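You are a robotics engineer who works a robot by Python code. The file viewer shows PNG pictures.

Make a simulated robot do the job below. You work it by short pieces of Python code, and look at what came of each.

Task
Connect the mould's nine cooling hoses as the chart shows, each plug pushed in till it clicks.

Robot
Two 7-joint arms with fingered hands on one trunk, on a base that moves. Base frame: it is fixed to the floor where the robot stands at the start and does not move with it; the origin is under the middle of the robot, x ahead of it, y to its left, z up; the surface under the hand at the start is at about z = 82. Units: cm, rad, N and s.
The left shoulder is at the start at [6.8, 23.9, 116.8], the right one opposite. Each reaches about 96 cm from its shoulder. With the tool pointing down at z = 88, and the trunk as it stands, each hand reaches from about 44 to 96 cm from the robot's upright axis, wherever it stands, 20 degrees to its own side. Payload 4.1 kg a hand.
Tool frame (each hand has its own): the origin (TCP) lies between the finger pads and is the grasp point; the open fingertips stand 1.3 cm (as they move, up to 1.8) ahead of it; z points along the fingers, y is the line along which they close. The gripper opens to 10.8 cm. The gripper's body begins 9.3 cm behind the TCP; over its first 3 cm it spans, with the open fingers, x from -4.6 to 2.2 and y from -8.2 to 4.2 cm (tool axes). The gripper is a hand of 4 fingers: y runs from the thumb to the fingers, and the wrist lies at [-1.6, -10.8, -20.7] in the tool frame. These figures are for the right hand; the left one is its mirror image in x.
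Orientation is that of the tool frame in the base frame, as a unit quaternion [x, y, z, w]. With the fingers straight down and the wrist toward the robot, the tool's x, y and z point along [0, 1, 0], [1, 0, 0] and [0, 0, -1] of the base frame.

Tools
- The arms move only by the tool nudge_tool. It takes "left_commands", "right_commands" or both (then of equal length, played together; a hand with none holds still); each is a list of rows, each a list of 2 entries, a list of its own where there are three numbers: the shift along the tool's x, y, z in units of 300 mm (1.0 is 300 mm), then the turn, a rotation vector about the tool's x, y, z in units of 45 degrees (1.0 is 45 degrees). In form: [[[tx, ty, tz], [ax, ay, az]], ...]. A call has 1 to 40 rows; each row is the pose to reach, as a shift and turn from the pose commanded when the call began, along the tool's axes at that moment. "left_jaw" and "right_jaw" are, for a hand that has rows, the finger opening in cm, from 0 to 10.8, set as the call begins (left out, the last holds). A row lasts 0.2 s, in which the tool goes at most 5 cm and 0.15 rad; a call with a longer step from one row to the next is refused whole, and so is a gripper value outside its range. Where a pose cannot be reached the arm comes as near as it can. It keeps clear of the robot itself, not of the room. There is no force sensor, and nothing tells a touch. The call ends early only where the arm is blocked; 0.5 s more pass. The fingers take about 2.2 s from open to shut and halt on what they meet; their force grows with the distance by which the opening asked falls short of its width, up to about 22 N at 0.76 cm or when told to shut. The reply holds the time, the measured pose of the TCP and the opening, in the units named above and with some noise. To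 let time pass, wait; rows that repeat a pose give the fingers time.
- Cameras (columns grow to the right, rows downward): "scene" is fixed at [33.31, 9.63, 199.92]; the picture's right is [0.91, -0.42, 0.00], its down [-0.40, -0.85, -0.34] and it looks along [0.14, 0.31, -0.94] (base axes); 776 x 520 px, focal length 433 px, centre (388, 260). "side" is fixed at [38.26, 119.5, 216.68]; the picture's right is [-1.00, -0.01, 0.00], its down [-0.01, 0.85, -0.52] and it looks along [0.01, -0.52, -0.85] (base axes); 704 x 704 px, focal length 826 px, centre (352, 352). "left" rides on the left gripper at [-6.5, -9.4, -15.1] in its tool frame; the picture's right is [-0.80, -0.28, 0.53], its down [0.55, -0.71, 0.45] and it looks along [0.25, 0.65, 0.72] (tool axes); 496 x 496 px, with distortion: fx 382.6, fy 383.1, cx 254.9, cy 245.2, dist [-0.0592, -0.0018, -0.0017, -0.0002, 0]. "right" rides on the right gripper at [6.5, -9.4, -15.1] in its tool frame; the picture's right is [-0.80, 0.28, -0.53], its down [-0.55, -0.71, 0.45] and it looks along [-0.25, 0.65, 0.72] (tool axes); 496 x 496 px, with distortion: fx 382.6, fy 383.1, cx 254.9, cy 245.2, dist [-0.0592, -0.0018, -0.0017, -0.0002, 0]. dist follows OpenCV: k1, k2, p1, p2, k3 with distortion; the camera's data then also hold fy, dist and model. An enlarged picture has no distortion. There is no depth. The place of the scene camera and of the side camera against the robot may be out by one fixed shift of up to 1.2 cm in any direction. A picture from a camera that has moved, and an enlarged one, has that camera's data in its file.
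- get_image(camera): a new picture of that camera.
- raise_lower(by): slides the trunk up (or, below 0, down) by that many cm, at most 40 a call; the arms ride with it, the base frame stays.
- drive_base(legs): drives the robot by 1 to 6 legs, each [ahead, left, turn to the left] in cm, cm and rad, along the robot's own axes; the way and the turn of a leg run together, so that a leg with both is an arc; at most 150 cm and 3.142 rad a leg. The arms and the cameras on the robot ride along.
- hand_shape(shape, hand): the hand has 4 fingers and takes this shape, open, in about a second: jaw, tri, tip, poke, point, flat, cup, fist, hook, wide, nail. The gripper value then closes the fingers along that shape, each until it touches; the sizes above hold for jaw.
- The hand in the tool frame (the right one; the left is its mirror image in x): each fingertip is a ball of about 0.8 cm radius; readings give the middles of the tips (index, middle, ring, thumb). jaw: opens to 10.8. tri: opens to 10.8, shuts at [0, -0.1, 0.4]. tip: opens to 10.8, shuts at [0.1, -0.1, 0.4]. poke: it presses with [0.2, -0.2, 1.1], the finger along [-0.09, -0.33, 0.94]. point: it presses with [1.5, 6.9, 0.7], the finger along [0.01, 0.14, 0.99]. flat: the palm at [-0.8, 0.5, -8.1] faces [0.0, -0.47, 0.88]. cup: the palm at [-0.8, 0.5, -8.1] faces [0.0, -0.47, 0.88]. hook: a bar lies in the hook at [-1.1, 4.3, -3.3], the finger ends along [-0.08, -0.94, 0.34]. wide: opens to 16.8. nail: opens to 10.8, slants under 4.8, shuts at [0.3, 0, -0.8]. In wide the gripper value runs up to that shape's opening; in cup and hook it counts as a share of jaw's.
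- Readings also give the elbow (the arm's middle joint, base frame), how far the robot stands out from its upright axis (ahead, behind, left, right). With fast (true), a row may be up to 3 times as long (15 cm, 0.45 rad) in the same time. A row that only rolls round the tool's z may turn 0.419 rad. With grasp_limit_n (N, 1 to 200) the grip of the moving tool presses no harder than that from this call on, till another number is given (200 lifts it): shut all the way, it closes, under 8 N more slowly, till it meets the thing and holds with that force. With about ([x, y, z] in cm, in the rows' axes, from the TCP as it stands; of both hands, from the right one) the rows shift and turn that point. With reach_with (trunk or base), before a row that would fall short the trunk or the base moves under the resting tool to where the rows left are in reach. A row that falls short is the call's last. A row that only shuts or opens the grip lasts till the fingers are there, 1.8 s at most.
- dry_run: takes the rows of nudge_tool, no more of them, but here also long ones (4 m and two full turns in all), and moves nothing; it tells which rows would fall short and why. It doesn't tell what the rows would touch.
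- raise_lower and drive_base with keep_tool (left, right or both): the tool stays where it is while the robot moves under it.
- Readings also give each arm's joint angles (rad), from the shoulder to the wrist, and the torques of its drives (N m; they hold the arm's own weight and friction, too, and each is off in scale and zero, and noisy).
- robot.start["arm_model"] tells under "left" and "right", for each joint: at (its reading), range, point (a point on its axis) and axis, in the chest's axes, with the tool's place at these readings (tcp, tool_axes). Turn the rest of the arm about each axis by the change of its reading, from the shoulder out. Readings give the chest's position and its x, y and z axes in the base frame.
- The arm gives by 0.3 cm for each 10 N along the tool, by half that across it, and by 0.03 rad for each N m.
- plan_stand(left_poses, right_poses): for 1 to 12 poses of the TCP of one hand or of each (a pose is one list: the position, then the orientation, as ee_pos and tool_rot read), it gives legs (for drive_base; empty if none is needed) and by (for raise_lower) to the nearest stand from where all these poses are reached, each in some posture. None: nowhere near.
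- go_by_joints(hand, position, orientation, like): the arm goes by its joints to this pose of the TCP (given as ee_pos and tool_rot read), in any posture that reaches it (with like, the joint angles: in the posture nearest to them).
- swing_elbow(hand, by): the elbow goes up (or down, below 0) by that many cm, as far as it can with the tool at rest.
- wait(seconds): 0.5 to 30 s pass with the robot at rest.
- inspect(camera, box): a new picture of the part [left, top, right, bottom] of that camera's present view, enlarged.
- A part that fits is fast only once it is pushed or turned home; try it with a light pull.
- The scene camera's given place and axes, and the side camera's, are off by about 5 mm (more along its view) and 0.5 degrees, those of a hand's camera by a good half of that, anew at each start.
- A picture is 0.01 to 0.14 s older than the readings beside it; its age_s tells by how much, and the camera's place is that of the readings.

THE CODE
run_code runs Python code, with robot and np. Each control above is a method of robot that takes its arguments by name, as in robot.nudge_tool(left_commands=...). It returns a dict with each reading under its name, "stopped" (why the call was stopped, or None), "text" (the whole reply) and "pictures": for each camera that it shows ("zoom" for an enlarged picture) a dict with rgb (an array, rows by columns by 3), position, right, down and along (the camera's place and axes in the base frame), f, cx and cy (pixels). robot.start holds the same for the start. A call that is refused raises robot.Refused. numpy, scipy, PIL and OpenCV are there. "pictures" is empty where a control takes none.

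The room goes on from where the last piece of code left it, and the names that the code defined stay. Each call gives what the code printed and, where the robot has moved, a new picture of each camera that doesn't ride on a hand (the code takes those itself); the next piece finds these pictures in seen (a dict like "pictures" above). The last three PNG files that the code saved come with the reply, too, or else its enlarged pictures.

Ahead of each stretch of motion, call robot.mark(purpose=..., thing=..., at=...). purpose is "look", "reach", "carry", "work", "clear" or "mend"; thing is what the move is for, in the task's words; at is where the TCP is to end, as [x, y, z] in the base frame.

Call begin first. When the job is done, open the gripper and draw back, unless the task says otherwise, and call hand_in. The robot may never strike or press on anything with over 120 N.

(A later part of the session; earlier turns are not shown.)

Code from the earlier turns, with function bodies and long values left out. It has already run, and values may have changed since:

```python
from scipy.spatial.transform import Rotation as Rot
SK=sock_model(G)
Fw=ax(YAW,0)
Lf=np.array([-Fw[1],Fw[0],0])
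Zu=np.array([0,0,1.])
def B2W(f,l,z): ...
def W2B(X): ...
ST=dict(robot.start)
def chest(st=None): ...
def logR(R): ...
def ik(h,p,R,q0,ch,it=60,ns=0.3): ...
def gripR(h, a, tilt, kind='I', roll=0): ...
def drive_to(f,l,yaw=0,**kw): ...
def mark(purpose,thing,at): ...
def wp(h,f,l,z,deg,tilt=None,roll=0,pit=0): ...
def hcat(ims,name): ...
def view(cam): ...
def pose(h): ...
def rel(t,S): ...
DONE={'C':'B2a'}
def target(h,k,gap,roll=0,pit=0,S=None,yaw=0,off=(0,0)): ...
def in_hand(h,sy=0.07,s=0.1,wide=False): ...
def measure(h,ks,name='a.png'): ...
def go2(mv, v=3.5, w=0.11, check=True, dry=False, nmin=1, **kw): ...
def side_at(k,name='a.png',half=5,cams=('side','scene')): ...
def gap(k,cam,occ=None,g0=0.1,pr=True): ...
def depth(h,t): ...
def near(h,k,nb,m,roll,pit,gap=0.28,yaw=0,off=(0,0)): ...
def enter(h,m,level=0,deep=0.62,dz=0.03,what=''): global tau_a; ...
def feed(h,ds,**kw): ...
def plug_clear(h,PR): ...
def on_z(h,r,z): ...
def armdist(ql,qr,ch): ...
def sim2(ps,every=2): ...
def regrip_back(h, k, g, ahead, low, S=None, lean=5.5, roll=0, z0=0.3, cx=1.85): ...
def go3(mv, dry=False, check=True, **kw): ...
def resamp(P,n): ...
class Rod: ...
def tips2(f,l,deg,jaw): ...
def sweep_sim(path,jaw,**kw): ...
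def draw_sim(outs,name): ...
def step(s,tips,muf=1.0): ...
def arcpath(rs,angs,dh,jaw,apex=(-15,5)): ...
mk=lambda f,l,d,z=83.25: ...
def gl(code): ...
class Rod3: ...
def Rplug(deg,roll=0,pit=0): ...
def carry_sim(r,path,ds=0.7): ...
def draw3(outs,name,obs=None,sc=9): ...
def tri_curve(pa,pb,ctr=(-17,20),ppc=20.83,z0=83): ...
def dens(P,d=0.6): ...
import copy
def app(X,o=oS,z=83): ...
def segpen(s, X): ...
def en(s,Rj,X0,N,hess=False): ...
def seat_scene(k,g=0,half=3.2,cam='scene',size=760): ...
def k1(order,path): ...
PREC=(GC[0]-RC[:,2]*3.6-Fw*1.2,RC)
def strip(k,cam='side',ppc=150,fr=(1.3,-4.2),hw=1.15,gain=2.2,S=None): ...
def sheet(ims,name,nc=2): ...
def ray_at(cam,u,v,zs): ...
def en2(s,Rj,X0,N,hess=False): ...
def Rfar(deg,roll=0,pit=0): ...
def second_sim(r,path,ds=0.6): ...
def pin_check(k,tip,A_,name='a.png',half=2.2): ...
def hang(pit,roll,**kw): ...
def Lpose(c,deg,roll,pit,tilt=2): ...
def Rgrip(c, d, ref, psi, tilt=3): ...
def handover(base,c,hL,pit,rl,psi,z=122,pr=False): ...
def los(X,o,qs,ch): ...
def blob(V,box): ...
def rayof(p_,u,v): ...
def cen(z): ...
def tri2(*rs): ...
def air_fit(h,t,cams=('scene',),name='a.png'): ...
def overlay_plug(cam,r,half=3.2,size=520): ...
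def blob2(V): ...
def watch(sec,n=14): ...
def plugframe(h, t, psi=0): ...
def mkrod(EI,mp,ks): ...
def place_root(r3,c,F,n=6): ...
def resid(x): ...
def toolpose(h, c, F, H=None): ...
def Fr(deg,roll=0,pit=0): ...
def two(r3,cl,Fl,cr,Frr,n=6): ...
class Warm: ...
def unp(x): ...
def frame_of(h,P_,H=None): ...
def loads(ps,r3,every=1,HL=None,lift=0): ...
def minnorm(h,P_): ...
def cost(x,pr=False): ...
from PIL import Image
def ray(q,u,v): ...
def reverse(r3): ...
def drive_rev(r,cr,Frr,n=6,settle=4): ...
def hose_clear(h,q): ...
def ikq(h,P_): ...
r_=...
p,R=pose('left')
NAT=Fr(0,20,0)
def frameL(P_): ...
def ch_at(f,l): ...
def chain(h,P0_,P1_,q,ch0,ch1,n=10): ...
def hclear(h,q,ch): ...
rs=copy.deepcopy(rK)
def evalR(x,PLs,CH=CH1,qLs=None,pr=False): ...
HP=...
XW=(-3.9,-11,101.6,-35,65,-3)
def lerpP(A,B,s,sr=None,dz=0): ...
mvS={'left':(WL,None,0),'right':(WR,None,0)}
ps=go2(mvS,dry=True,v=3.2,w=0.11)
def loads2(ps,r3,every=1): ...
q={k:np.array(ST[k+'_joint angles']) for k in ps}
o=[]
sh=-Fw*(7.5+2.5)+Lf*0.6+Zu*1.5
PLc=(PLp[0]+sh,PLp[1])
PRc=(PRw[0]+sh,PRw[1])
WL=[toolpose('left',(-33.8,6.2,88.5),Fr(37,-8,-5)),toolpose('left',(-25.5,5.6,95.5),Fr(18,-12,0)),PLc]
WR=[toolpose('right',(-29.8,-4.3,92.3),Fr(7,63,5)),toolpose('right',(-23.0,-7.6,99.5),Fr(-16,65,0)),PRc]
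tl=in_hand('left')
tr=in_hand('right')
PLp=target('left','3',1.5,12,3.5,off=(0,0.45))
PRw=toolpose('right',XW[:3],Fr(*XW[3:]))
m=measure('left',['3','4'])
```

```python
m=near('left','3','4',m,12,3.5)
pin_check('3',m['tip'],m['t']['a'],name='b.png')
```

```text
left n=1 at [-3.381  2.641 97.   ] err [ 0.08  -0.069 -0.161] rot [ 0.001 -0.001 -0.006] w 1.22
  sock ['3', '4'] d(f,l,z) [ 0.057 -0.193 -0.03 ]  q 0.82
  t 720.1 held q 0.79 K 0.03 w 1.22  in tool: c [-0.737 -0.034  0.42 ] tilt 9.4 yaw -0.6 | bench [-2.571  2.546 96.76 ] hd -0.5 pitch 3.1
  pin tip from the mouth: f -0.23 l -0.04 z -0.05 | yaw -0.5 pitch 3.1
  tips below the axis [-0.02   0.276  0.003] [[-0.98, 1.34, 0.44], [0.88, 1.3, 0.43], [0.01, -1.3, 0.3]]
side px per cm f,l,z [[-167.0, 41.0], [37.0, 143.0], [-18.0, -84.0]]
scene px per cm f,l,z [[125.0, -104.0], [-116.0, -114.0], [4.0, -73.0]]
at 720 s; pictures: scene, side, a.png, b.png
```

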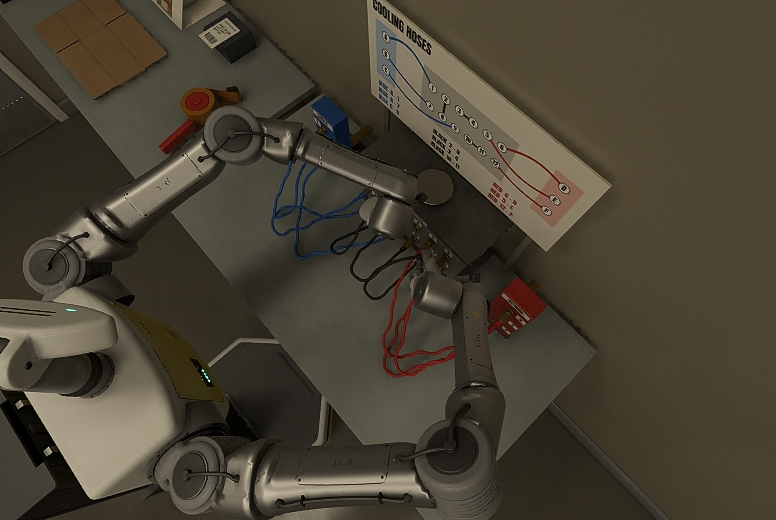

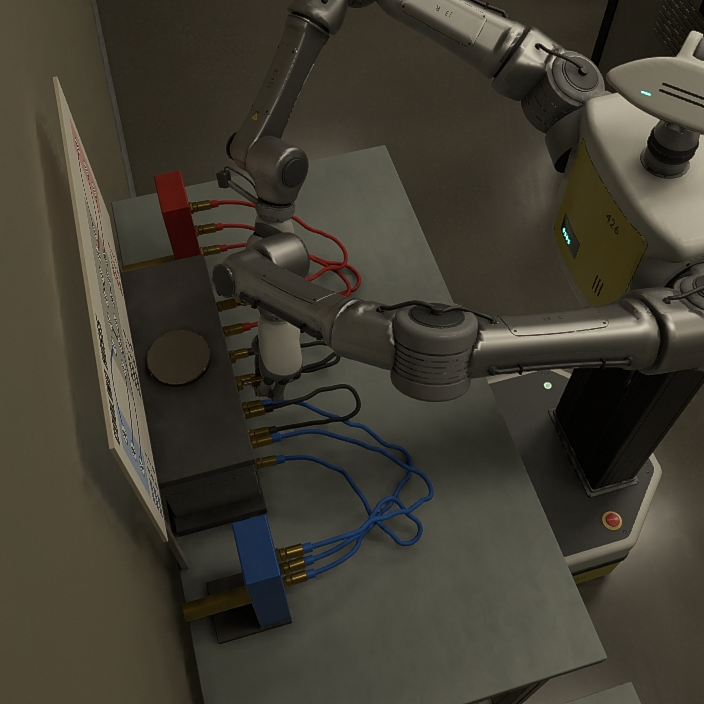

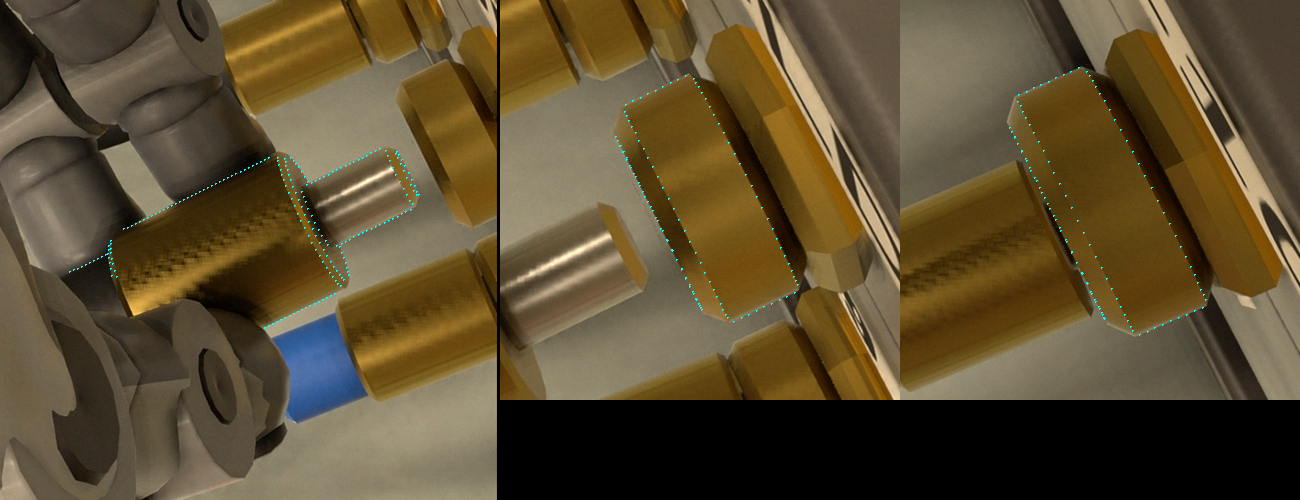

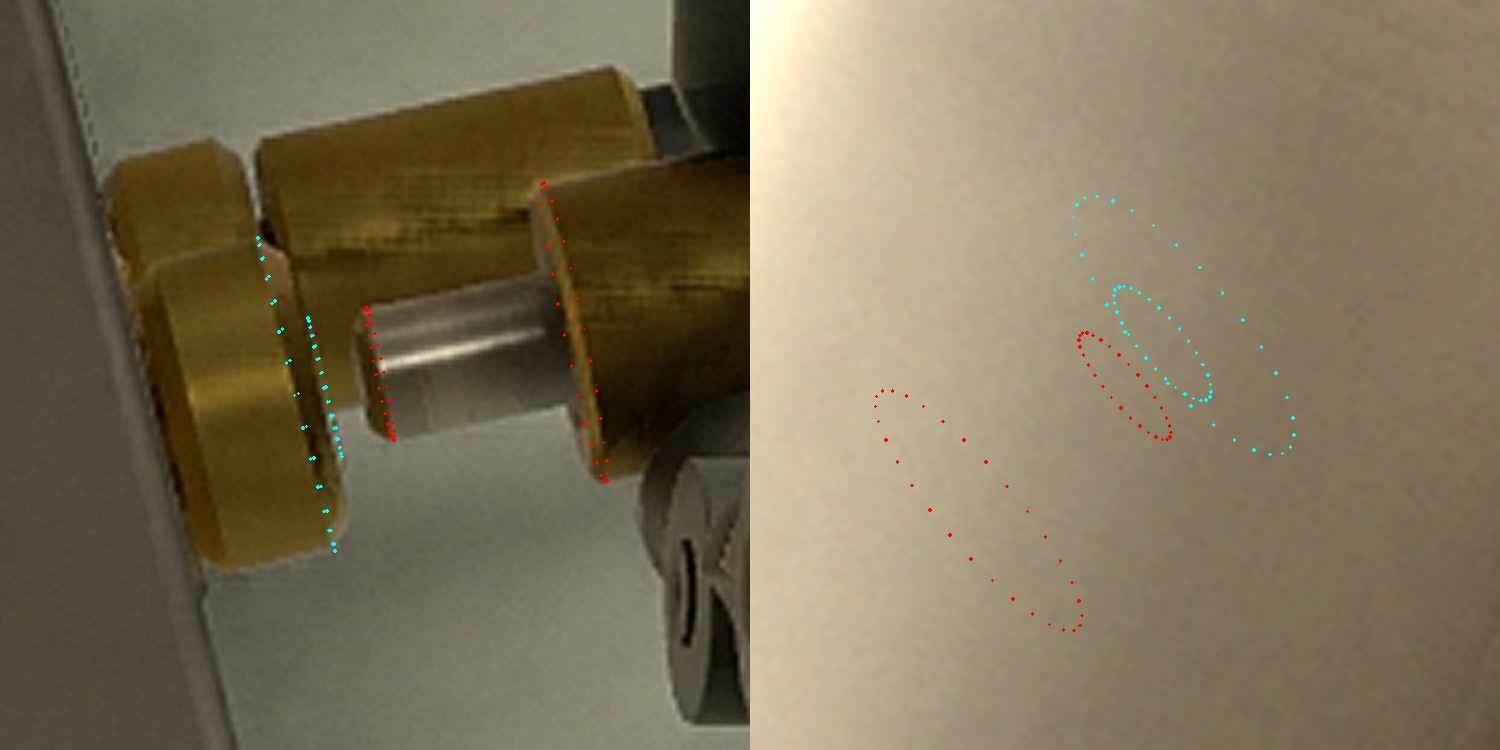

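```python
enter('left',m,level=2,dz=0.03,what='black plug into socket 3')
t=in_hand('left');rel(t,m['S']);side_at('3',name='b.png',half=3.5,cams=('side',));hcat([t['ov']],'a.png')
```

```text
feed: asked [0.857 0.035 0.193] went [0.661 0.004 0.319] force change [ 4.4  0.2 -0.3] total [ 4.4  0.2 -0.3] w 1.27
  t 721.2 held q 0.68 K 0.03 w 1.27  in tool: c [-0.7   -0.026  0.426] tilt 10.0 yaw -0.3 | bench [-1.954  2.668 96.93 ] hd -0.2 pitch 0.3
  pin tip from the mouth: f 0.39 l 0.10 z -0.00 | yaw -0.2 pitch 0.3
at 721 s; pictures: scene, side, b.png, a.png
```

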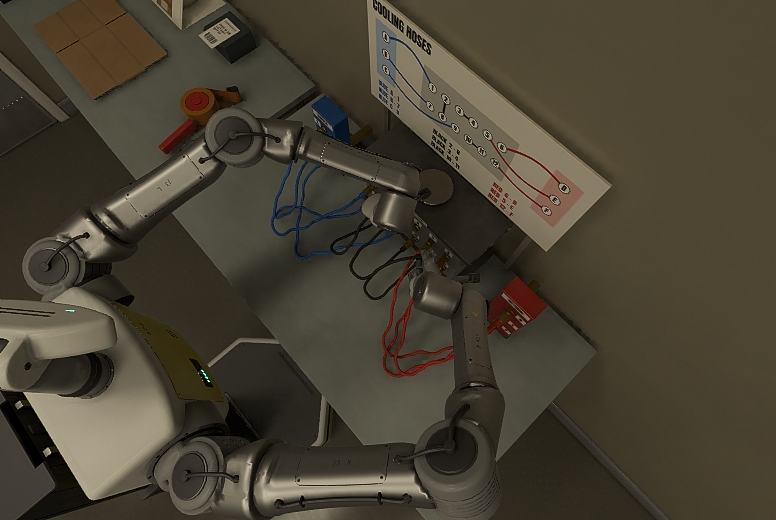

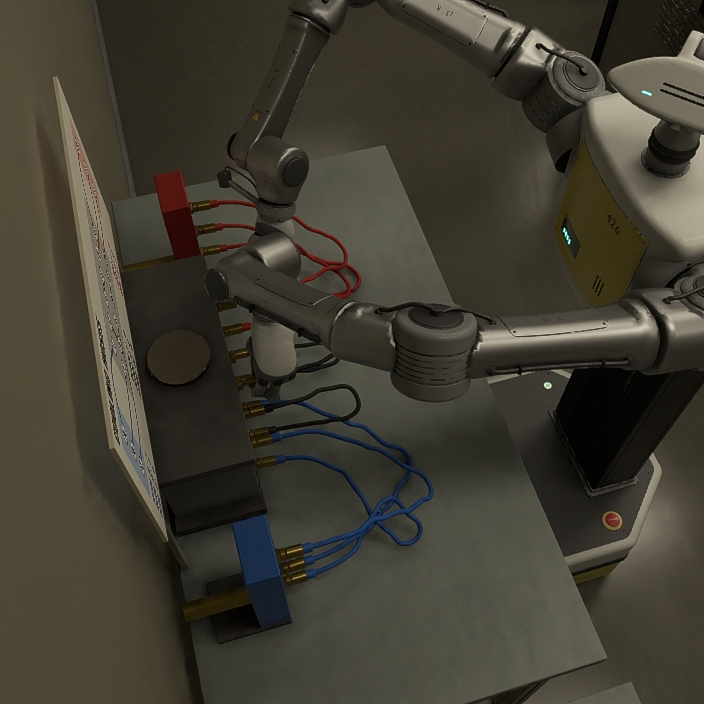

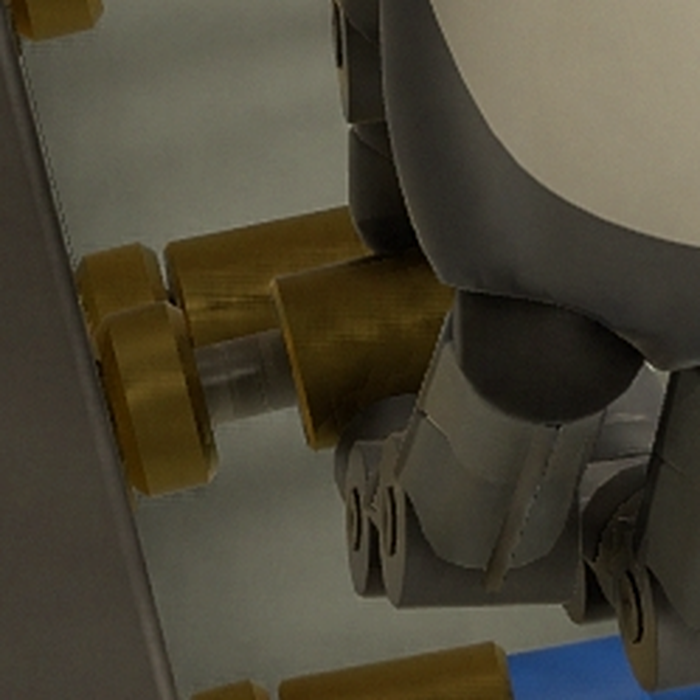

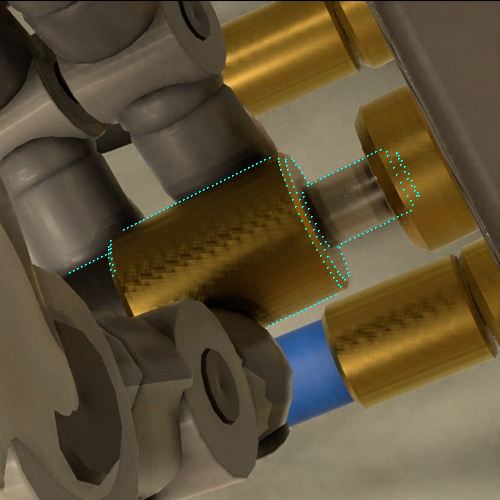

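```python
feed('left',[(0.4,0,0,.3),(0.8,0,0,.6),(1.15,0,0,.7),(1.45,0,0,.7)])
t=in_hand('left');rel(t,m['S']);side_at('3',name='b.png',half=3.5,cams=('side',));hcat([t['ov']],'a.png')
```

```text
feed: asked [ 1.454 -0.     0.039] went [ 0.933 -0.013  0.027] force change [13.2 -0.2  2.2] total [17.6  0.2  2.1] w 1.3
  t 722.5 held q 0.54 K 0.06 w 1.30  in tool: c [-0.425 -0.009  0.454] tilt 17.2 yaw 2.6 | bench [-1.3    2.634 96.935] hd 1.0 pitch -8.3
  pin tip from the mouth: f 1.02 l 0.11 z -0.35 | yaw 1.0 pitch -8.3
at 723 s; pictures: scene, side, b.png, a.png
```

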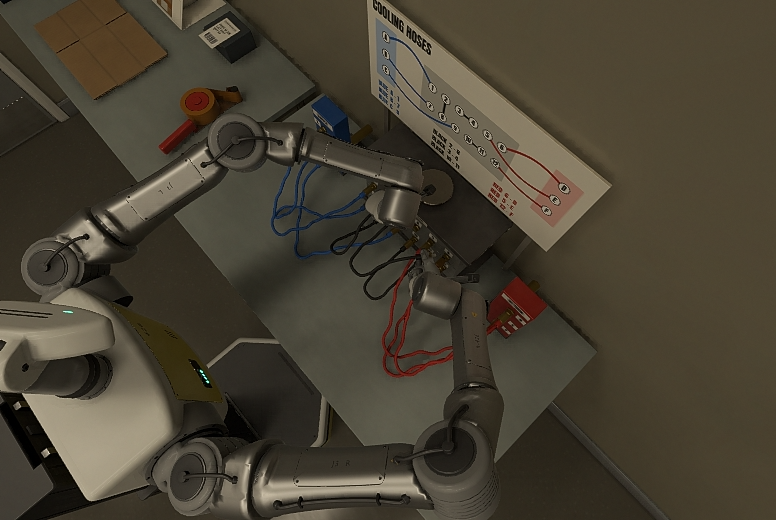

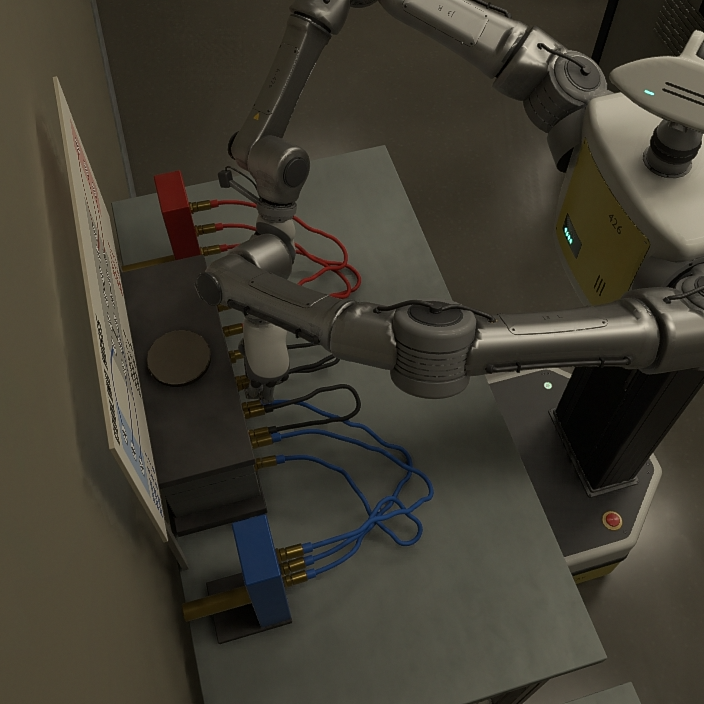

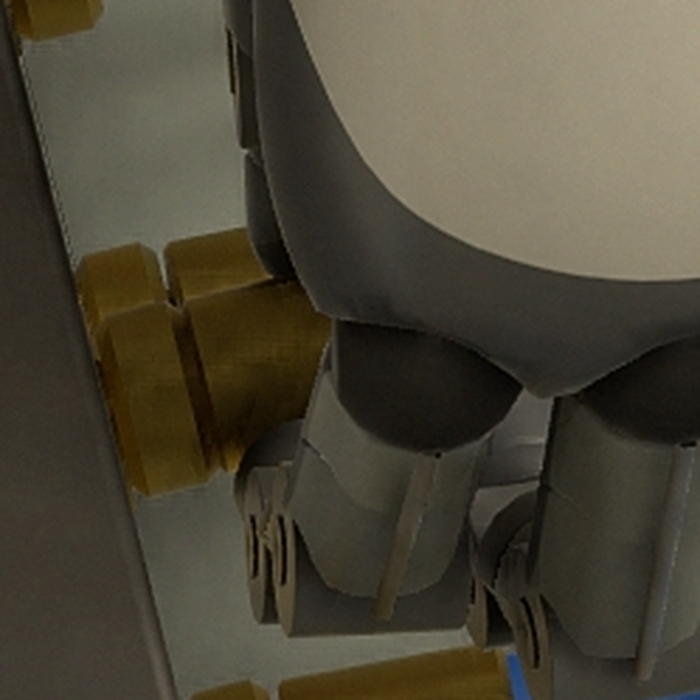

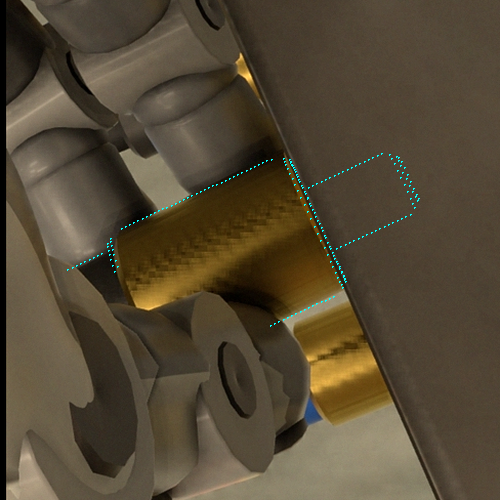

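```python
s_a=strip('3');g0=gap('3','side')
mark('work','light pull on the black plug in socket 3',pose('left')[0]-Fw*0.5)
feed('left',[(-0.5,0,0),(-1.05,0,0)])
g1=gap('3','side');s_b=strip('3');sheet([s_a,s_b,strip('2')],'a.png')
```

```text
t 722 3 by side: gap 0.173 yaw 0.5 pitch -3.0 (q 0.53 0.28)
  feed: asked [-1.05 -0.    0.  ] went [-0.055  0.023 -0.045] force change [-22.8   1.   -4.1] total [-5.2  0.9 -2.3] w 1.22
t 724 3 by side: gap -0.076 yaw -1.1 pitch -1.7 (q 0.44 0.31)
at 723 s; pictures: scene, side, a.png
```

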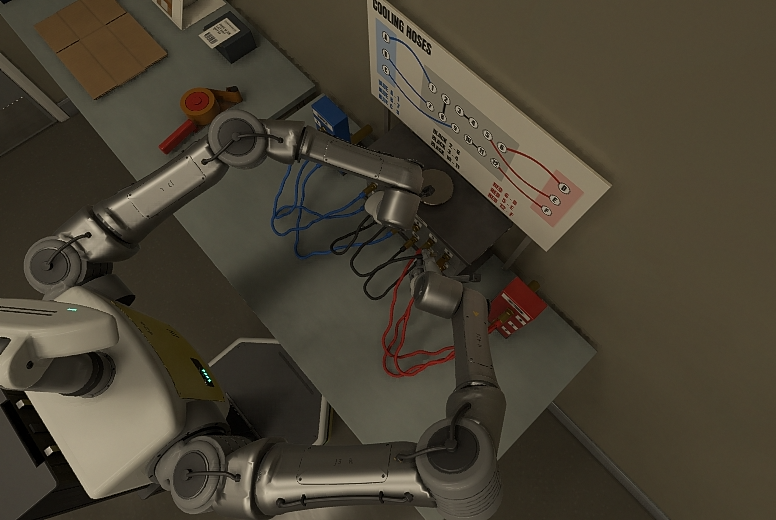

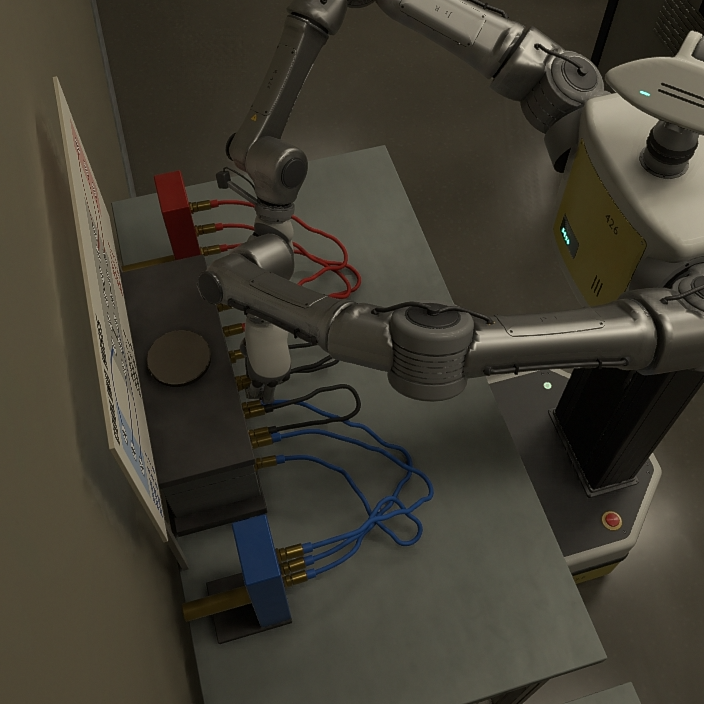

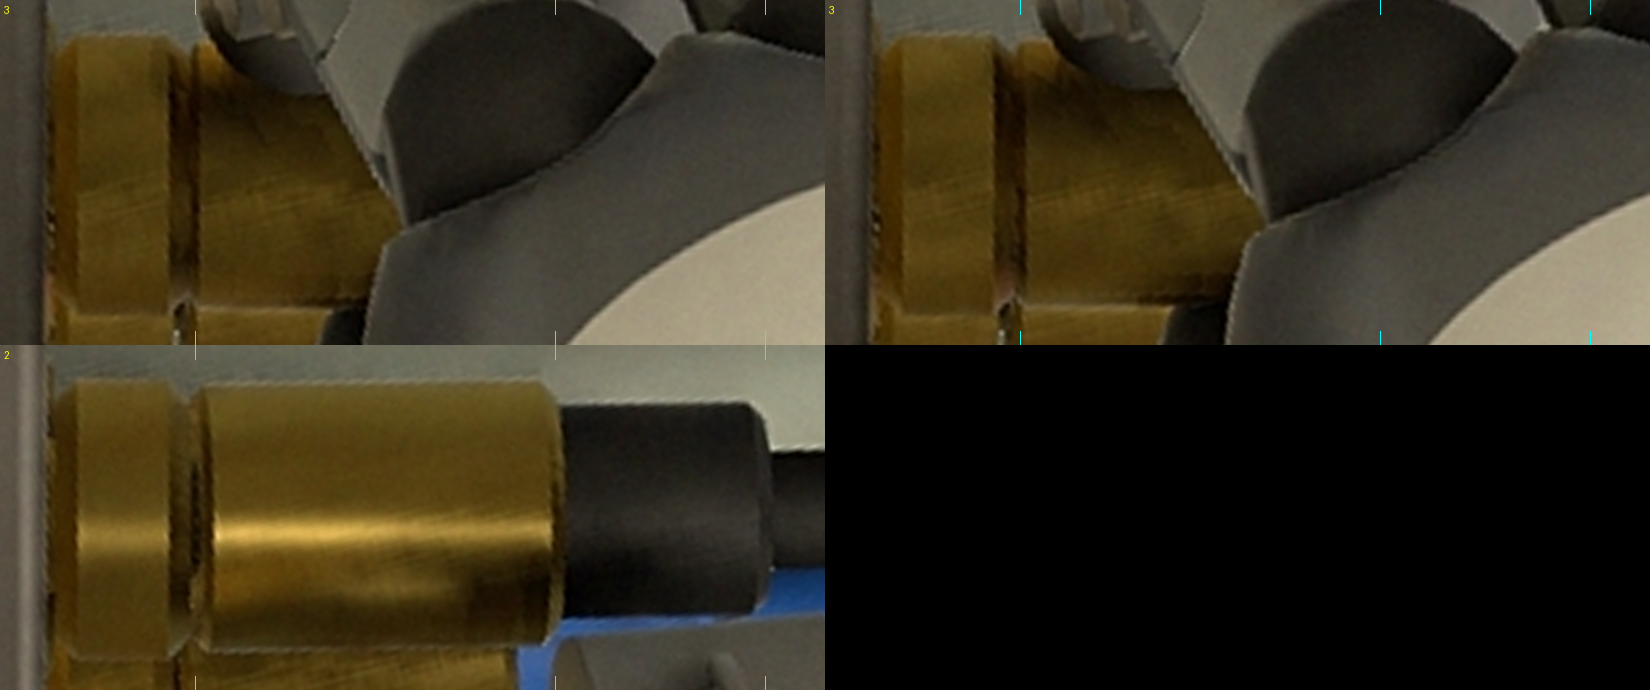

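```python
DONE.append('3') if isinstance(DONE,list) else DONE.add('3')
print(DONE,W2B(PREC[0]) if isinstance(PREC,tuple) else W2B(PREC),W2B(SK['C']))
tr=in_hand('right');depth('right',tr)
cl3=W2B(SK['3'])-np.array([1.22,0,0]);Fl3=Fr(0,8,0)
p,R=pose('left');RC=gripR('left',Fw,np.radians(3),roll=np.radians(-76))
WL=[(p-R[:,2]*2.5-Fw*1.0,R),(B2W(-6,6.5,104),R),wp('left',-7,22,107,0,roll=-18),wp('left',-5.5,38.5,105,0,roll=-34)]
PR4=target('right','4',1.5,12,3.5,off=(0,0.45))
WR=[toolpose('right',(-4.3,-7.0,101.3),Fr(-20,40,0)),toolpose('right',(-4.4,-3.6,99.3),Fr(-5,18,2.5)),PR4]
mv3={'left':(WL,2.8,2,3.8,0.11),'right':(WR,None,7,2.5,0.11)}
ps=go3(mv3,dry=True);sim2(ps,1)
def tipclear(h,P_,jaw=None):
    ft=np.array(ST[h+'_fingertips'])[[0,1,3]].copy()
    if jaw: ft[:,1]=np.array([1,1,-1])*(jaw/2+0.8)
    return (np.linalg.norm(W2B(P_[0]+ft@P_[1].T)[:,None]-HP[None],axis=2).min()-1.7).round(1)
q={k:np.array(ST[k+'_joint angles']) for k in ps};r_=copy.deepcopy(rs)
for i in range(len(ps['left'])):
    for k in ps: q[k]=ik(k,*ps[k][i],q[k],chest(),30,ns=0)[0]
    c_,F_=frame_of('right',ps['right'][i]);X,ML,MR_,Fp=two(r_,cl3,Fl3,c_,F_,n=8 if i==0 else 3)
    print(i,hclear('left',q['left'],chest()),tipclear('left',ps['left'][i],2.8),hclear('right',q['right'],chest()),tipclear('right',ps['right'][i]),'j6 %.2f'%q['right'][5],MR_.round(0),X[:,2].min().round(1),'hose gap %.1f'%(np.linalg.norm(X[2:-2,None]-HP[None],axis=2).min()-0.9))
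```

```text
Traceback (most recent call last):
  File "code434", line 1, in <module>
    DONE.append('3') if isinstance(DONE,list) else DONE.add('3')
                                                   ^^^^^^^^
AttributeError: 'dict' object has no attribute 'add'
at 723 s; pictures: none, as the robot has not moved
```

```python
print(DONE);DONE['3']='K1 left'
print(W2B(PREC[0]) if isinstance(PREC,tuple) else W2B(PREC),W2B(SK['C']))
tr=in_hand('right');depth('right',tr)
cl3=W2B(SK['3'])-np.array([1.22,0,0]);Fl3=Fr(0,8,0)
p,R=pose('left');RC=gripR('left',Fw,np.radians(3),roll=np.radians(-76))
WL=[(p-R[:,2]*2.5-Fw*1.0,R),(B2W(-6,6.5,104),R),wp('left',-7,22,107,0,roll=-18),wp('left',-5.5,38.5,105,0,roll=-34)]
PR4=target('right','4',1.5,12,3.5,off=(0,0.45))
WR=[toolpose('right',(-4.3,-7.0,101.3),Fr(-20,40,0)),toolpose('right',(-4.4,-3.6,99.3),Fr(-5,18,2.5)),PR4]
mv3={'left':(WL,2.8,2,3.8,0.11),'right':(WR,None,7,2.5,0.11)}
ps=go3(mv3,dry=True);sim2(ps,1)
def tipclear(h,P_,jaw=None):
    ft=np.array(ST[h+'_fingertips'])[[0,1,3]].copy()
    if jaw: ft[:,1]=np.array([1,1,-1])*(jaw/2+0.8)
    return (np.linalg.norm(W2B(P_[0]+ft@P_[1].T)[:,None]-HP[None],axis=2).min()-1.7).round(1)
def simK(ps):
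    q={k:np.array(ST[k+'_joint angles']) for k in ps};r_=copy.deepcopy(rs)
    for i in range(len(ps['left'])):
        for k in ps: q[k]=ik(k,*ps[k][i],q[k],chest(),30,ns=0)[0]
        c_,F_=frame_of('right',ps['right'][i]);X,ML,MR_,Fp=two(r_,cl3,Fl3,c_,F_,n=8 if i==0 else 3)
        print(i,hclear('left',q['left'],chest()),tipclear('left',ps['left'][i],2.8),hclear('right',q['right'],chest()),tipclear('right',ps['right'][i]),'j6 %.2f'%q['right'][5],MR_.round(0),X[:,2].min().round(1),'hose gap %.1f'%(np.linalg.norm(X[2:-2,None]-HP[None],axis=2).min()-0.9))
simK(ps)
```

```text
{'C': 'B2a', '9': 'B2b', '7': 'B3p', 'B': 'B3q', '8': 'K2b', '2': 'K2a', '10': 'K3a', 'F': 'R2a', '11': 'K3b', '12': 'R2b', 'E': 'R3n', '5': 'R3f', 'D': 'R1b', '6': 'R1a', 'A': 'B1b', '1': 'B1a'}
[-3.546 37.772 88.686] [ 0.004 34.034 87.96 ]
  t 723.5 held q 0.77 K 0.23 w 0.91  in tool: c [ 0.705 -0.26   0.157] tilt 2.7 yaw -2.3 | bench [ -3.726 -11.09  101.337] hd -35.5 pitch -2.5
  tips below the axis [0.304 0.323 0.138] [[0.89, 0.99, 0.47], [-1.0, 0.9, 0.4], [-0.04, -1.76, 0.26]]
20 rows: every row is in reach
left fingertips at the last pose, as now bent (base frame): [[41.3, 85.6, 104.1], [39.5, 84.9, 104.1], [36.2, 86.5, 110.9], [41.1, 83.1, 105.7]]
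right fingertips at the last pose, as now bent (base frame): [[54.9, 44.2, 96.9], [53.0, 43.8, 96.7], [50.7, 42.9, 104.1], [53.3, 46.5, 97.5]]
0  left [-1.8  2.7 97.3] e0.00 mg0.46 hand:('s2', 1.2) right [ -4.4 -10.8 101.2] e0.00 mg0.41 hand:('s6', 5.0) (3.5, 'wrist', 'j7')
1  left [-1.8  2.7 97.3] e0.00 mg0.46 hand:('s2', 1.2) right [ -4.4 -10.8 101.2] e0.00 mg0.41 hand:('s6', 5.0) (3.5, 'wrist', 'j7')
2  left [-2.6  3.  98.5] e0.00 mg0.44 hand:('plate', 1.7) right [ -4.4 -10.8 101.2] e0.00 mg0.41 hand:('s6', 5.0) (3.9, 'wrist', 'wrist')
3  left [ -4.1   3.8 101. ] e0.00 mg0.42 hand:('plate', 3.1) right [ -4.4 -10.8 101.2] e0.00 mg0.41 hand:('s6', 5.0) (5.7, 'wrist', 'wrist')
4  left [ -5.8   5.8 103.6] e0.00 mg0.40 hand:('plate', 5.1) right [ -4.4 -10.8 101.2] e0.00 mg0.41 hand:('s6', 5.0) (8.9, 'fore', 'wrist')
5  left [ -6.4   9.2 105. ] e0.00 mg0.41 hand:('plate', 6.2) right [ -4.4 -10.8 101.2] e0.00 mg0.41 hand:('s6', 5.0) (12.7, 'wrist', 'wrist')
6  left [ -6.7  12.8 106. ] e0.00 mg0.42 hand:('plate', 6.9) right [ -4.4 -10.8 101.2] e0.00 mg0.41 hand:('s6', 5.0) (16.4, 'wrist', 'wrist')
7  left [ -6.9  16.4 106.6] e0.00 mg0.44 hand:('plate', 7.3) right [ -4.5 -10.5 101.2] e0.00 mg0.40 hand:('s6', 5.0) (19.3, 'wrist', 'wrist')
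8  left [ -7.   20.1 107. ] e0.00 mg0.46 hand:('plate', 8.1) right [ -4.6  -9.9 101.2] e0.00 mg0.39 hand:('s6', 5.1) (21.3, 'wrist', 'wrist')
9  left [ -7.   23.9 107. ] e0.00 mg0.50 hand:('supply', 7.1) right [ -4.8  -9.2 101.2] e0.00 mg0.38 hand:('s6', 5.2) (23.3, 'wrist', 'wrist')
10  left [ -6.8  27.6 106.8] e0.00 mg0.55 hand:('supply', 6.5) right [ -4.9  -8.5 101.2] e0.00 mg0.37 hand:('s6', 5.3) (25.5, 'wrist', 'wrist')
11  left [ -6.5  31.3 106.5] e0.00 mg0.61 hand:('supply', 6.1) right [ -5.   -7.7 101.2] e0.00 mg0.36 hand:('plate', 5.4) (27.6, 'wrist', 'wrist')
12  left [ -6.1  34.9 105.9] e0.00 mg0.66 hand:('supply', 5.5) right [ -5.1  -7.  101.2] e0.00 mg0.35 hand:('plate', 5.2) (29.7, 'wrist', 'wrist')
13  left [ -5.7  37.3 105.3] e0.00 mg0.69 hand:('supply', 5.6) right [ -5.1  -6.3 101.1] e0.00 mg0.34 hand:('plate', 5.0) (30.1, 'wrist', 'wrist')
14  left [ -5.5  38.5 105. ] e0.00 mg0.71 hand:('supply', 5.9) right [ -5.1  -5.6 100.8] e0.00 mg0.32 hand:('plate', 4.8) (29.2, 'wrist', 'wrist')
15  left [ -5.5  38.5 105. ] e0.00 mg0.71 hand:('supply', 5.9) right [ -5.1  -4.9 100.4] e0.00 mg0.31 hand:('plate', 4.6) (26.8, 'wrist', 'wrist')
16  left [ -5.5  38.5 105. ] e0.00 mg0.71 hand:('supply', 5.9) right [-5.1 -4.2 99.8] e0.00 mg0.29 hand:('plate', 4.4) (24.5, 'wrist', 'wrist')
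17  left [ -5.5  38.5 105. ] e0.00 mg0.71 hand:('supply', 5.9) right [-5.1 -3.6 98.9] e0.00 mg0.28 hand:('s5', 4.1) (22.4, 'wrist', 'wrist')
18  left [ -5.5  38.5 105. ] e0.00 mg0.71 hand:('supply', 5.9) right [-4.8 -3.2 97.9] e0.00 mg0.26 hand:('s5', 3.4) (21.4, 'wrist', 'wrist')
19  left [ -5.5  38.5 105. ] e0.00 mg0.71 hand:('supply', 5.9) right [-4.6 -3.  97.3] e0.00 mg0.25 hand:('s5', 3.0) (20.9, 'wrist', 'wrist')
0 (1.5, 'hand', '2') 1.7 (1.7, 'hand', '6') 2.2 j6 0.48 [-285. -313.  556.] 96.8 hose gap 3.6
1 (1.5, 'hand', '2') 1.7 (1.7, 'hand', '6') 2.2 j6 0.48 [-285. -313.  556.] 96.8 hose gap 3.6
2 (2.7, 'hand', '2') 1.6 (1.7, 'hand', '6') 2.2 j6 0.48 [-285. -313.  556.] 96.8 hose gap 3.6
3 (5.0, 'hand', '2') 2.2 (1.7, 'hand', '6') 2.2 j6 0.48 [-285. -313.  556.] 96.8 hose gap 3.6
4 (7.5, 'hand', '2') 4.1 (1.7, 'hand', '6') 2.2 j6 0.48 [-285. -313.  556.] 96.8 hose gap 3.6
5 (9.1, 'hand', 'A') 6.1 (1.7, 'hand', '6') 2.2 j6 0.48 [-285. -313.  556.] 96.8 hose gap 3.6
6 (10.1, 'hand', 'A') 6.7 (1.7, 'hand', '6') 2.2 j6 0.48 [-285. -313.  556.] 96.8 hose gap 3.6
7 (11.8, 'hand', 'A') 8.2 (1.9, 'hand', '6') 2.2 j6 0.51 [-278. -340.  527.] 96.8 hose gap 3.6
8 (11.1, 'hand', 'A') 9.7 (2.3, 'hand', '6') 2.1 j6 0.58 [-264. -390.  468.] 96.7 hose gap 3.7
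9 (8.8, 'hand', 'A') 7.9 (2.7, 'hand', '6') 1.8 j6 0.67 [-248. -447.  393.] 96.7 hose gap 3.9
10 (6.8, 'hand', 'A') 5.1 (3.1, 'hand', '6') 1.6 j6 0.75 [-233. -494.  319.] 96.7 hose gap 3.8
11 (5.7, 'hand', 'A') 2.9 (3.6, 'hand', '6') 1.6 j6 0.84 [-217. -534.  247.] 96.6 hose gap 3.5
12 (6.3, 'hand', 'A') 2.9 (4.1, 'hand', '5') 1.6 j6 0.92 [-202. -566.  179.] 96.6 hose gap 3.3
13 (7.4, 'hand', 'A') 4.0 (4.0, 'hand', '5') 1.8 j6 0.98 [-183. -569.  105.] 96.4 hose gap 3.1
14 (8.2, 'hand', 'A') 4.1 (3.8, 'hand', '5') 1.8 j6 1.04 [-162. -555.   29.] 96.1 hose gap 2.7
15 (8.2, 'hand', 'A') 4.1 (3.5, 'hand', '5') 1.9 j6 1.09 [-138. -523.  -46.] 95.8 hose gap 2.4
16 (8.2, 'hand', 'A') 4.1 (3.1, 'hand', '5') 2.1 j6 1.14 [-112. -474. -117.] 95.6 hose gap 2.0
17 (8.2, 'hand', 'A') 4.1 (2.7, 'hand', '5') 2.3 j6 1.18 [ -81. -393. -181.] 95.3 hose gap 1.8
18 (8.2, 'hand', 'A') 4.1 (2.1, 'hand', '5') 2.5 j6 1.19 [ -47. -280. -215.] 95.2 hose gap 1.8
19 (8.2, 'hand', 'A') 4.1 (1.8, 'hand', '5') 2.6 j6 1.20 [ -28. -217. -230.] 95.1 hose gap 1.8
at 723 s; pictures: scene, side, 1984_zoom.png
```

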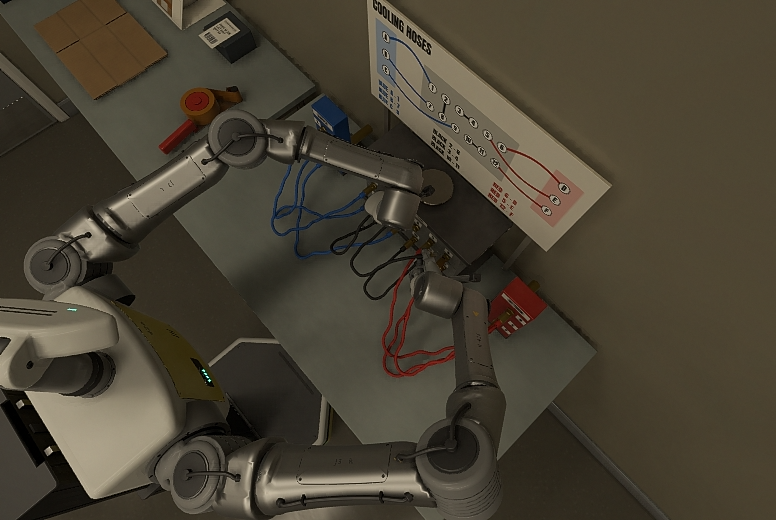

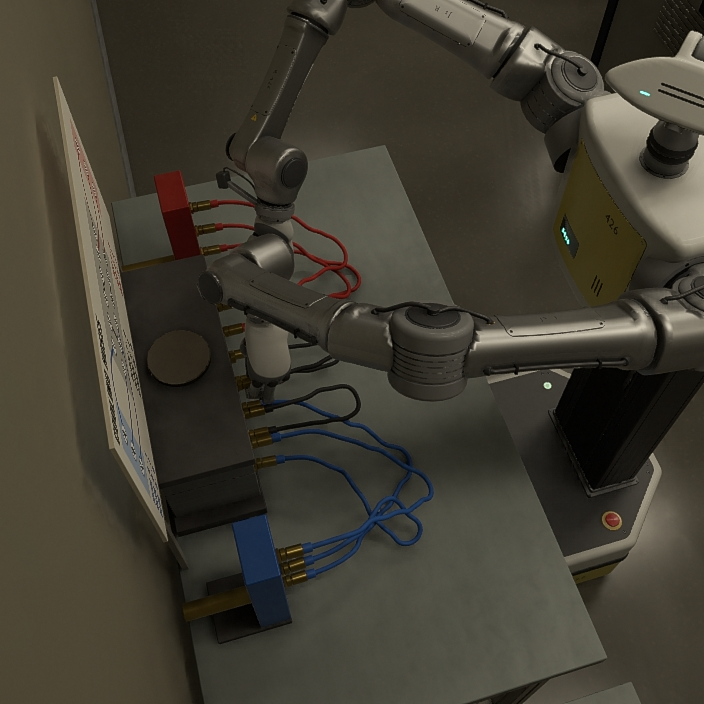

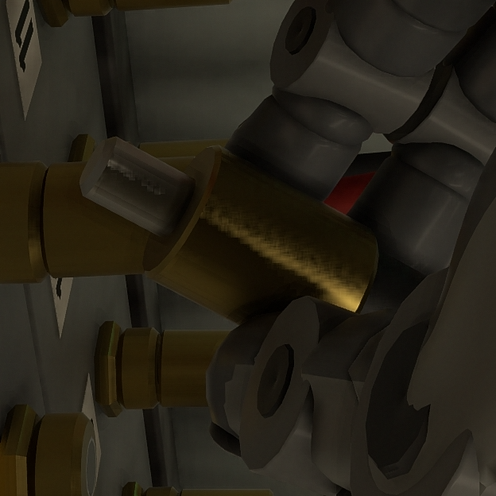

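```python
WL=[(p-R[:,2]*2.5-Fw*1.0,R),(B2W(-6,6.5,104),R),wp('left',-7,22,107,0,roll=-16),wp('left',-5.5,39,104.6,0,roll=-34),wp('left',-5.5,44,96.5,0,roll=-58),wp('left',-4.5,41.5,90.6,0,roll=-74),PREC]
WR=[toolpose('right',(-3.7,-7.2,100.9),Fr(-30,40,-5)),toolpose('right',(-3.9,-3.9,99.0),Fr(-15,19,-1)),PR4]
mv3={'left':(WL,3.0,2,3.8,0.11),'right':(WR,None,7,2.5,0.11)}
ps=go3(mv3,dry=True);sim2(ps,2);simK(ps);print(logR(PREC[1]@RC.T))
```

```text
23 rows: every row is in reach
left fingertips at the last pose, as now bent (base frame): [[43.6, 84.5, 87.4], [41.7, 83.9, 87.5], [37.8, 89.7, 90.9], [42.8, 83.6, 90.1]]
right fingertips at the last pose, as now bent (base frame): [[54.9, 44.2, 96.9], [53.0, 43.8, 96.7], [50.7, 42.9, 104.1], [53.3, 46.5, 97.5]]
0  left [-1.8  2.7 97.3] e0.00 mg0.46 hand:('s2', 1.2) right [ -4.4 -10.8 101.2] e0.00 mg0.41 hand:('s6', 5.0) (3.5, 'wrist', 'j7')
2  left [-2.6  2.9 98.5] e0.00 mg0.44 hand:('plate', 1.7) right [ -4.4 -10.8 101.2] e0.00 mg0.41 hand:('s6', 5.0) (3.9, 'wrist', 'wrist')
4  left [ -5.7   5.8 103.5] e0.00 mg0.40 hand:('plate', 5.1) right [ -4.4 -10.8 101.2] e0.00 mg0.41 hand:('s6', 5.0) (8.8, 'fore', 'wrist')
6  left [ -6.7  12.6 105.9] e0.00 mg0.41 hand:('plate', 6.9) right [ -4.4 -10.8 101.2] e0.00 mg0.41 hand:('s6', 5.0) (15.9, 'wrist', 'wrist')
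8  left [ -7.   19.9 106.9] e0.00 mg0.44 hand:('plate', 8.0) right [ -4.4  -9.8 101.2] e0.00 mg0.39 hand:('s6', 5.1) (20.4, 'wrist', 'wrist')
10  left [ -6.7  27.2 106.8] e0.00 mg0.53 hand:('supply', 6.4) right [ -4.4  -8.1 101. ] e0.00 mg0.37 hand:('s6', 5.2) (24.2, 'wrist', 'wrist')
12  left [ -5.9  34.5 105.8] e0.00 mg0.64 hand:('supply', 5.3) right [ -4.5  -6.6 100.8] e0.00 mg0.34 hand:('plate', 5.1) (27.8, 'wrist', 'wrist')
14  left [ -5.5  40.3 103.7] e0.00 mg0.77 hand:('supply', 7.1) right [ -4.6  -5.1 100.1] e0.00 mg0.32 hand:('plate', 4.7) (31.6, 'wrist', 'wrist')
16  left [-5.5 43.3 99.4] e0.00 mg0.89 hand:('supply', 9.5) right [-4.7 -4.  99.1] e0.00 mg0.28 hand:('s5', 4.2) (34.6, 'wrist', 'wrist')
18  left [-5.4 43.7 94.7] e0.00 mg0.95 hand:('supply', 9.6) right [-4.6 -3.2 97.9] e0.00 mg0.26 hand:('s5', 3.3) (37.0, 'wrist', 'wrist')
20  left [-4.4 41.  90.2] e0.00 mg0.92 hand:('bench', 4.1) right [-4.6 -3.  97.3] e0.00 mg0.25 hand:('s5', 3.0) (38.5, 'wrist', 'wrist')
22  left [-3.5 37.8 88.7] e0.00 mg0.87 hand:('bench', 2.5) right [-4.6 -3.  97.3] e0.00 mg0.25 hand:('s5', 3.0) (36.6, 'wrist', 'wrist')
0 (1.5, 'hand', '2') 1.7 (1.7, 'hand', '6') 2.2 j6 0.48 [-285. -313.  556.] 96.8 hose gap 3.6
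1 (1.5, 'hand', '2') 1.7 (1.7, 'hand', '6') 2.2 j6 0.48 [-285. -313.  556.] 96.8 hose gap 3.6
2 (2.7, 'hand', '2') 1.6 (1.7, 'hand', '6') 2.2 j6 0.48 [-285. -313.  556.] 96.8 hose gap 3.6
3 (4.9, 'hand', '2') 2.1 (1.7, 'hand', '6') 2.2 j6 0.48 [-285. -313.  556.] 96.8 hose gap 3.6
4 (7.5, 'hand', '2') 4.1 (1.7, 'hand', '6') 2.2 j6 0.48 [-285. -313.  556.] 96.8 hose gap 3.6
5 (9.1, 'hand', 'A') 6.2 (1.7, 'hand', '6') 2.2 j6 0.48 [-285. -313.  556.] 96.8 hose gap 3.6
6 (10.1, 'hand', 'A') 6.7 (1.7, 'hand', '6') 2.2 j6 0.48 [-285. -313.  556.] 96.8 hose gap 3.6
7 (11.7, 'hand', 'A') 8.2 (1.9, 'hand', '6') 2.2 j6 0.52 [-278. -323.  547.] 96.8 hose gap 3.6
8 (11.4, 'hand', 'A') 9.5 (2.2, 'hand', '6') 2.0 j6 0.60 [-264. -342.  527.] 97.0 hose gap 3.7
9 (9.2, 'hand', 'A') 8.2 (2.7, 'hand', '6') 1.6 j6 0.71 [-246. -365.  500.] 97.0 hose gap 4.0
10 (7.0, 'hand', 'A') 5.3 (3.1, 'hand', '6') 1.3 j6 0.82 [-228. -388.  472.] 97.0 hose gap 3.7
11 (5.7, 'hand', 'A') 2.9 (3.6, 'hand', '6') 1.2 j6 0.93 [-210. -410.  443.] 97.0 hose gap 3.4
12 (6.1, 'hand', 'A') 2.6 (3.6, 'hand', '5') 1.2 j6 1.01 [-190. -428.  382.] 97.0 hose gap 3.1
13 (7.8, 'hand', 'A') 3.9 (3.3, 'hand', '5') 1.2 j6 1.07 [-168. -434.  301.] 96.9 hose gap 2.8
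14 (9.2, 'hand', 'A') 4.4 (3.0, 'hand', '5') 1.4 j6 1.13 [-143. -426.  217.] 96.5 hose gap 2.4
15 (10.4, 'hand', 'A') 5.1 (2.7, 'hand', '5') 1.6 j6 1.19 [-118. -408.  134.] 96.2 hose gap 2.1
16 (11.8, 'hand', 'A') 6.2 (2.5, 'hand', '5') 1.8 j6 1.25 [ -92. -379.   53.] 96.0 hose gap 1.9
17 (12.5, 'hand', 'B') 7.3 (2.3, 'hand', '5') 2.1 j6 1.23 [ -72. -337.  -42.] 95.7 hose gap 1.8
18 (12.0, 'hand', 'B') 7.1 (2.0, 'hand', '5') 2.4 j6 1.21 [ -51. -283. -136.] 95.3 hose gap 1.8
19 (11.3, 'hand', 'B') 6.0 (1.9, 'hand', '5') 2.5 j6 1.20 [ -36. -240. -198.] 95.1 hose gap 1.8
20 (10.5, 'hand', 'B') 4.9 (1.8, 'hand', '5') 2.6 j6 1.19 [ -28. -217. -230.] 95.1 hose gap 1.8
21 (9.0, 'hand', 'B') 3.5 (1.8, 'hand', '5') 2.6 j6 1.19 [ -28. -217. -230.] 95.1 hose gap 1.8
22 (7.9, 'hand', 'B') 3.1 (1.8, 'hand', '5') 2.6 j6 1.19 [ -28. -217. -230.] 95.1 hose gap 1.8
[0. 0. 0.]
at 723 s; pictures: scene, side
```

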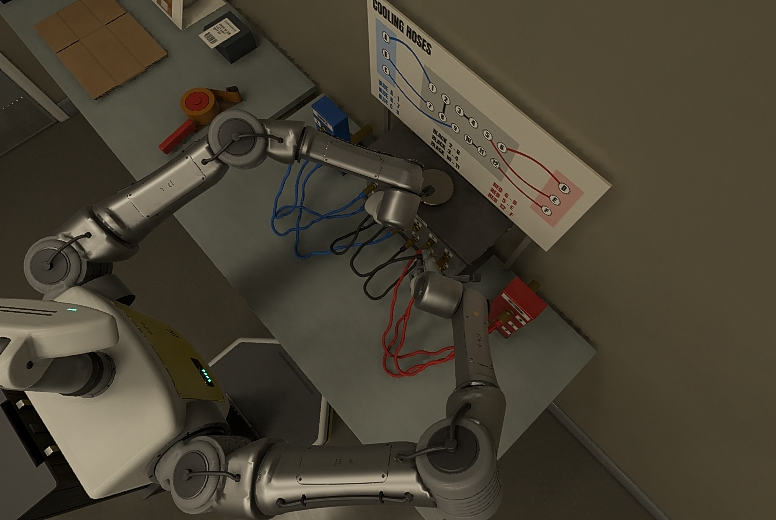

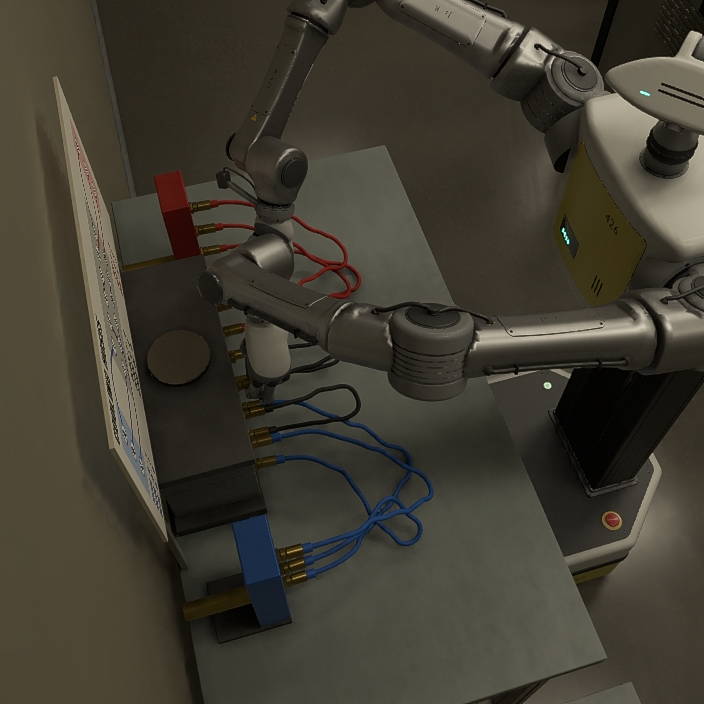

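```python
mark('carry','second plug of the black hose to socket 4',PR4[0])
go3(mv3)
m=measure('right',['4','3']) if False else None
t=in_hand('right');depth('right',t);rel(t,SK['4'])
full=view('right');Image.fromarray(np.clip(full['rgb']*1.5,0,255).astype(np.uint8)).resize((800,800),Image.LANCZOS).save('b.png');hcat([t['ov']],'a.png')
```

```text
left n=23 at [-3.891 37.847 88.95 ] err [-0.345  0.074  0.264] rot [-0.001  0.001  0.005] w 3.18
right n=23 at [-4.752 -3.176 97.386] err [-0.132 -0.171  0.083] rot [ 0.001  0.005 -0.001] w 0.98
  t 730.3 held q 0.78 K 0.22 w 0.98  in tool: c [ 0.696 -0.246  0.18 ] tilt 3.0 yaw -1.5 | bench [-4.034 -2.933 97.329] hd -0.7 pitch 2.9
  tips below the axis [0.28  0.323 0.118] [[0.89, 0.99, 0.47], [-0.93, 0.95, 0.42], [-0.04, -1.76, 0.26]]
  pin tip from the mouth: f -1.64 l -0.21 z 0.48 | yaw -0.7 pitch 2.9
at 730 s; pictures: scene, side, b.png, a.png
```

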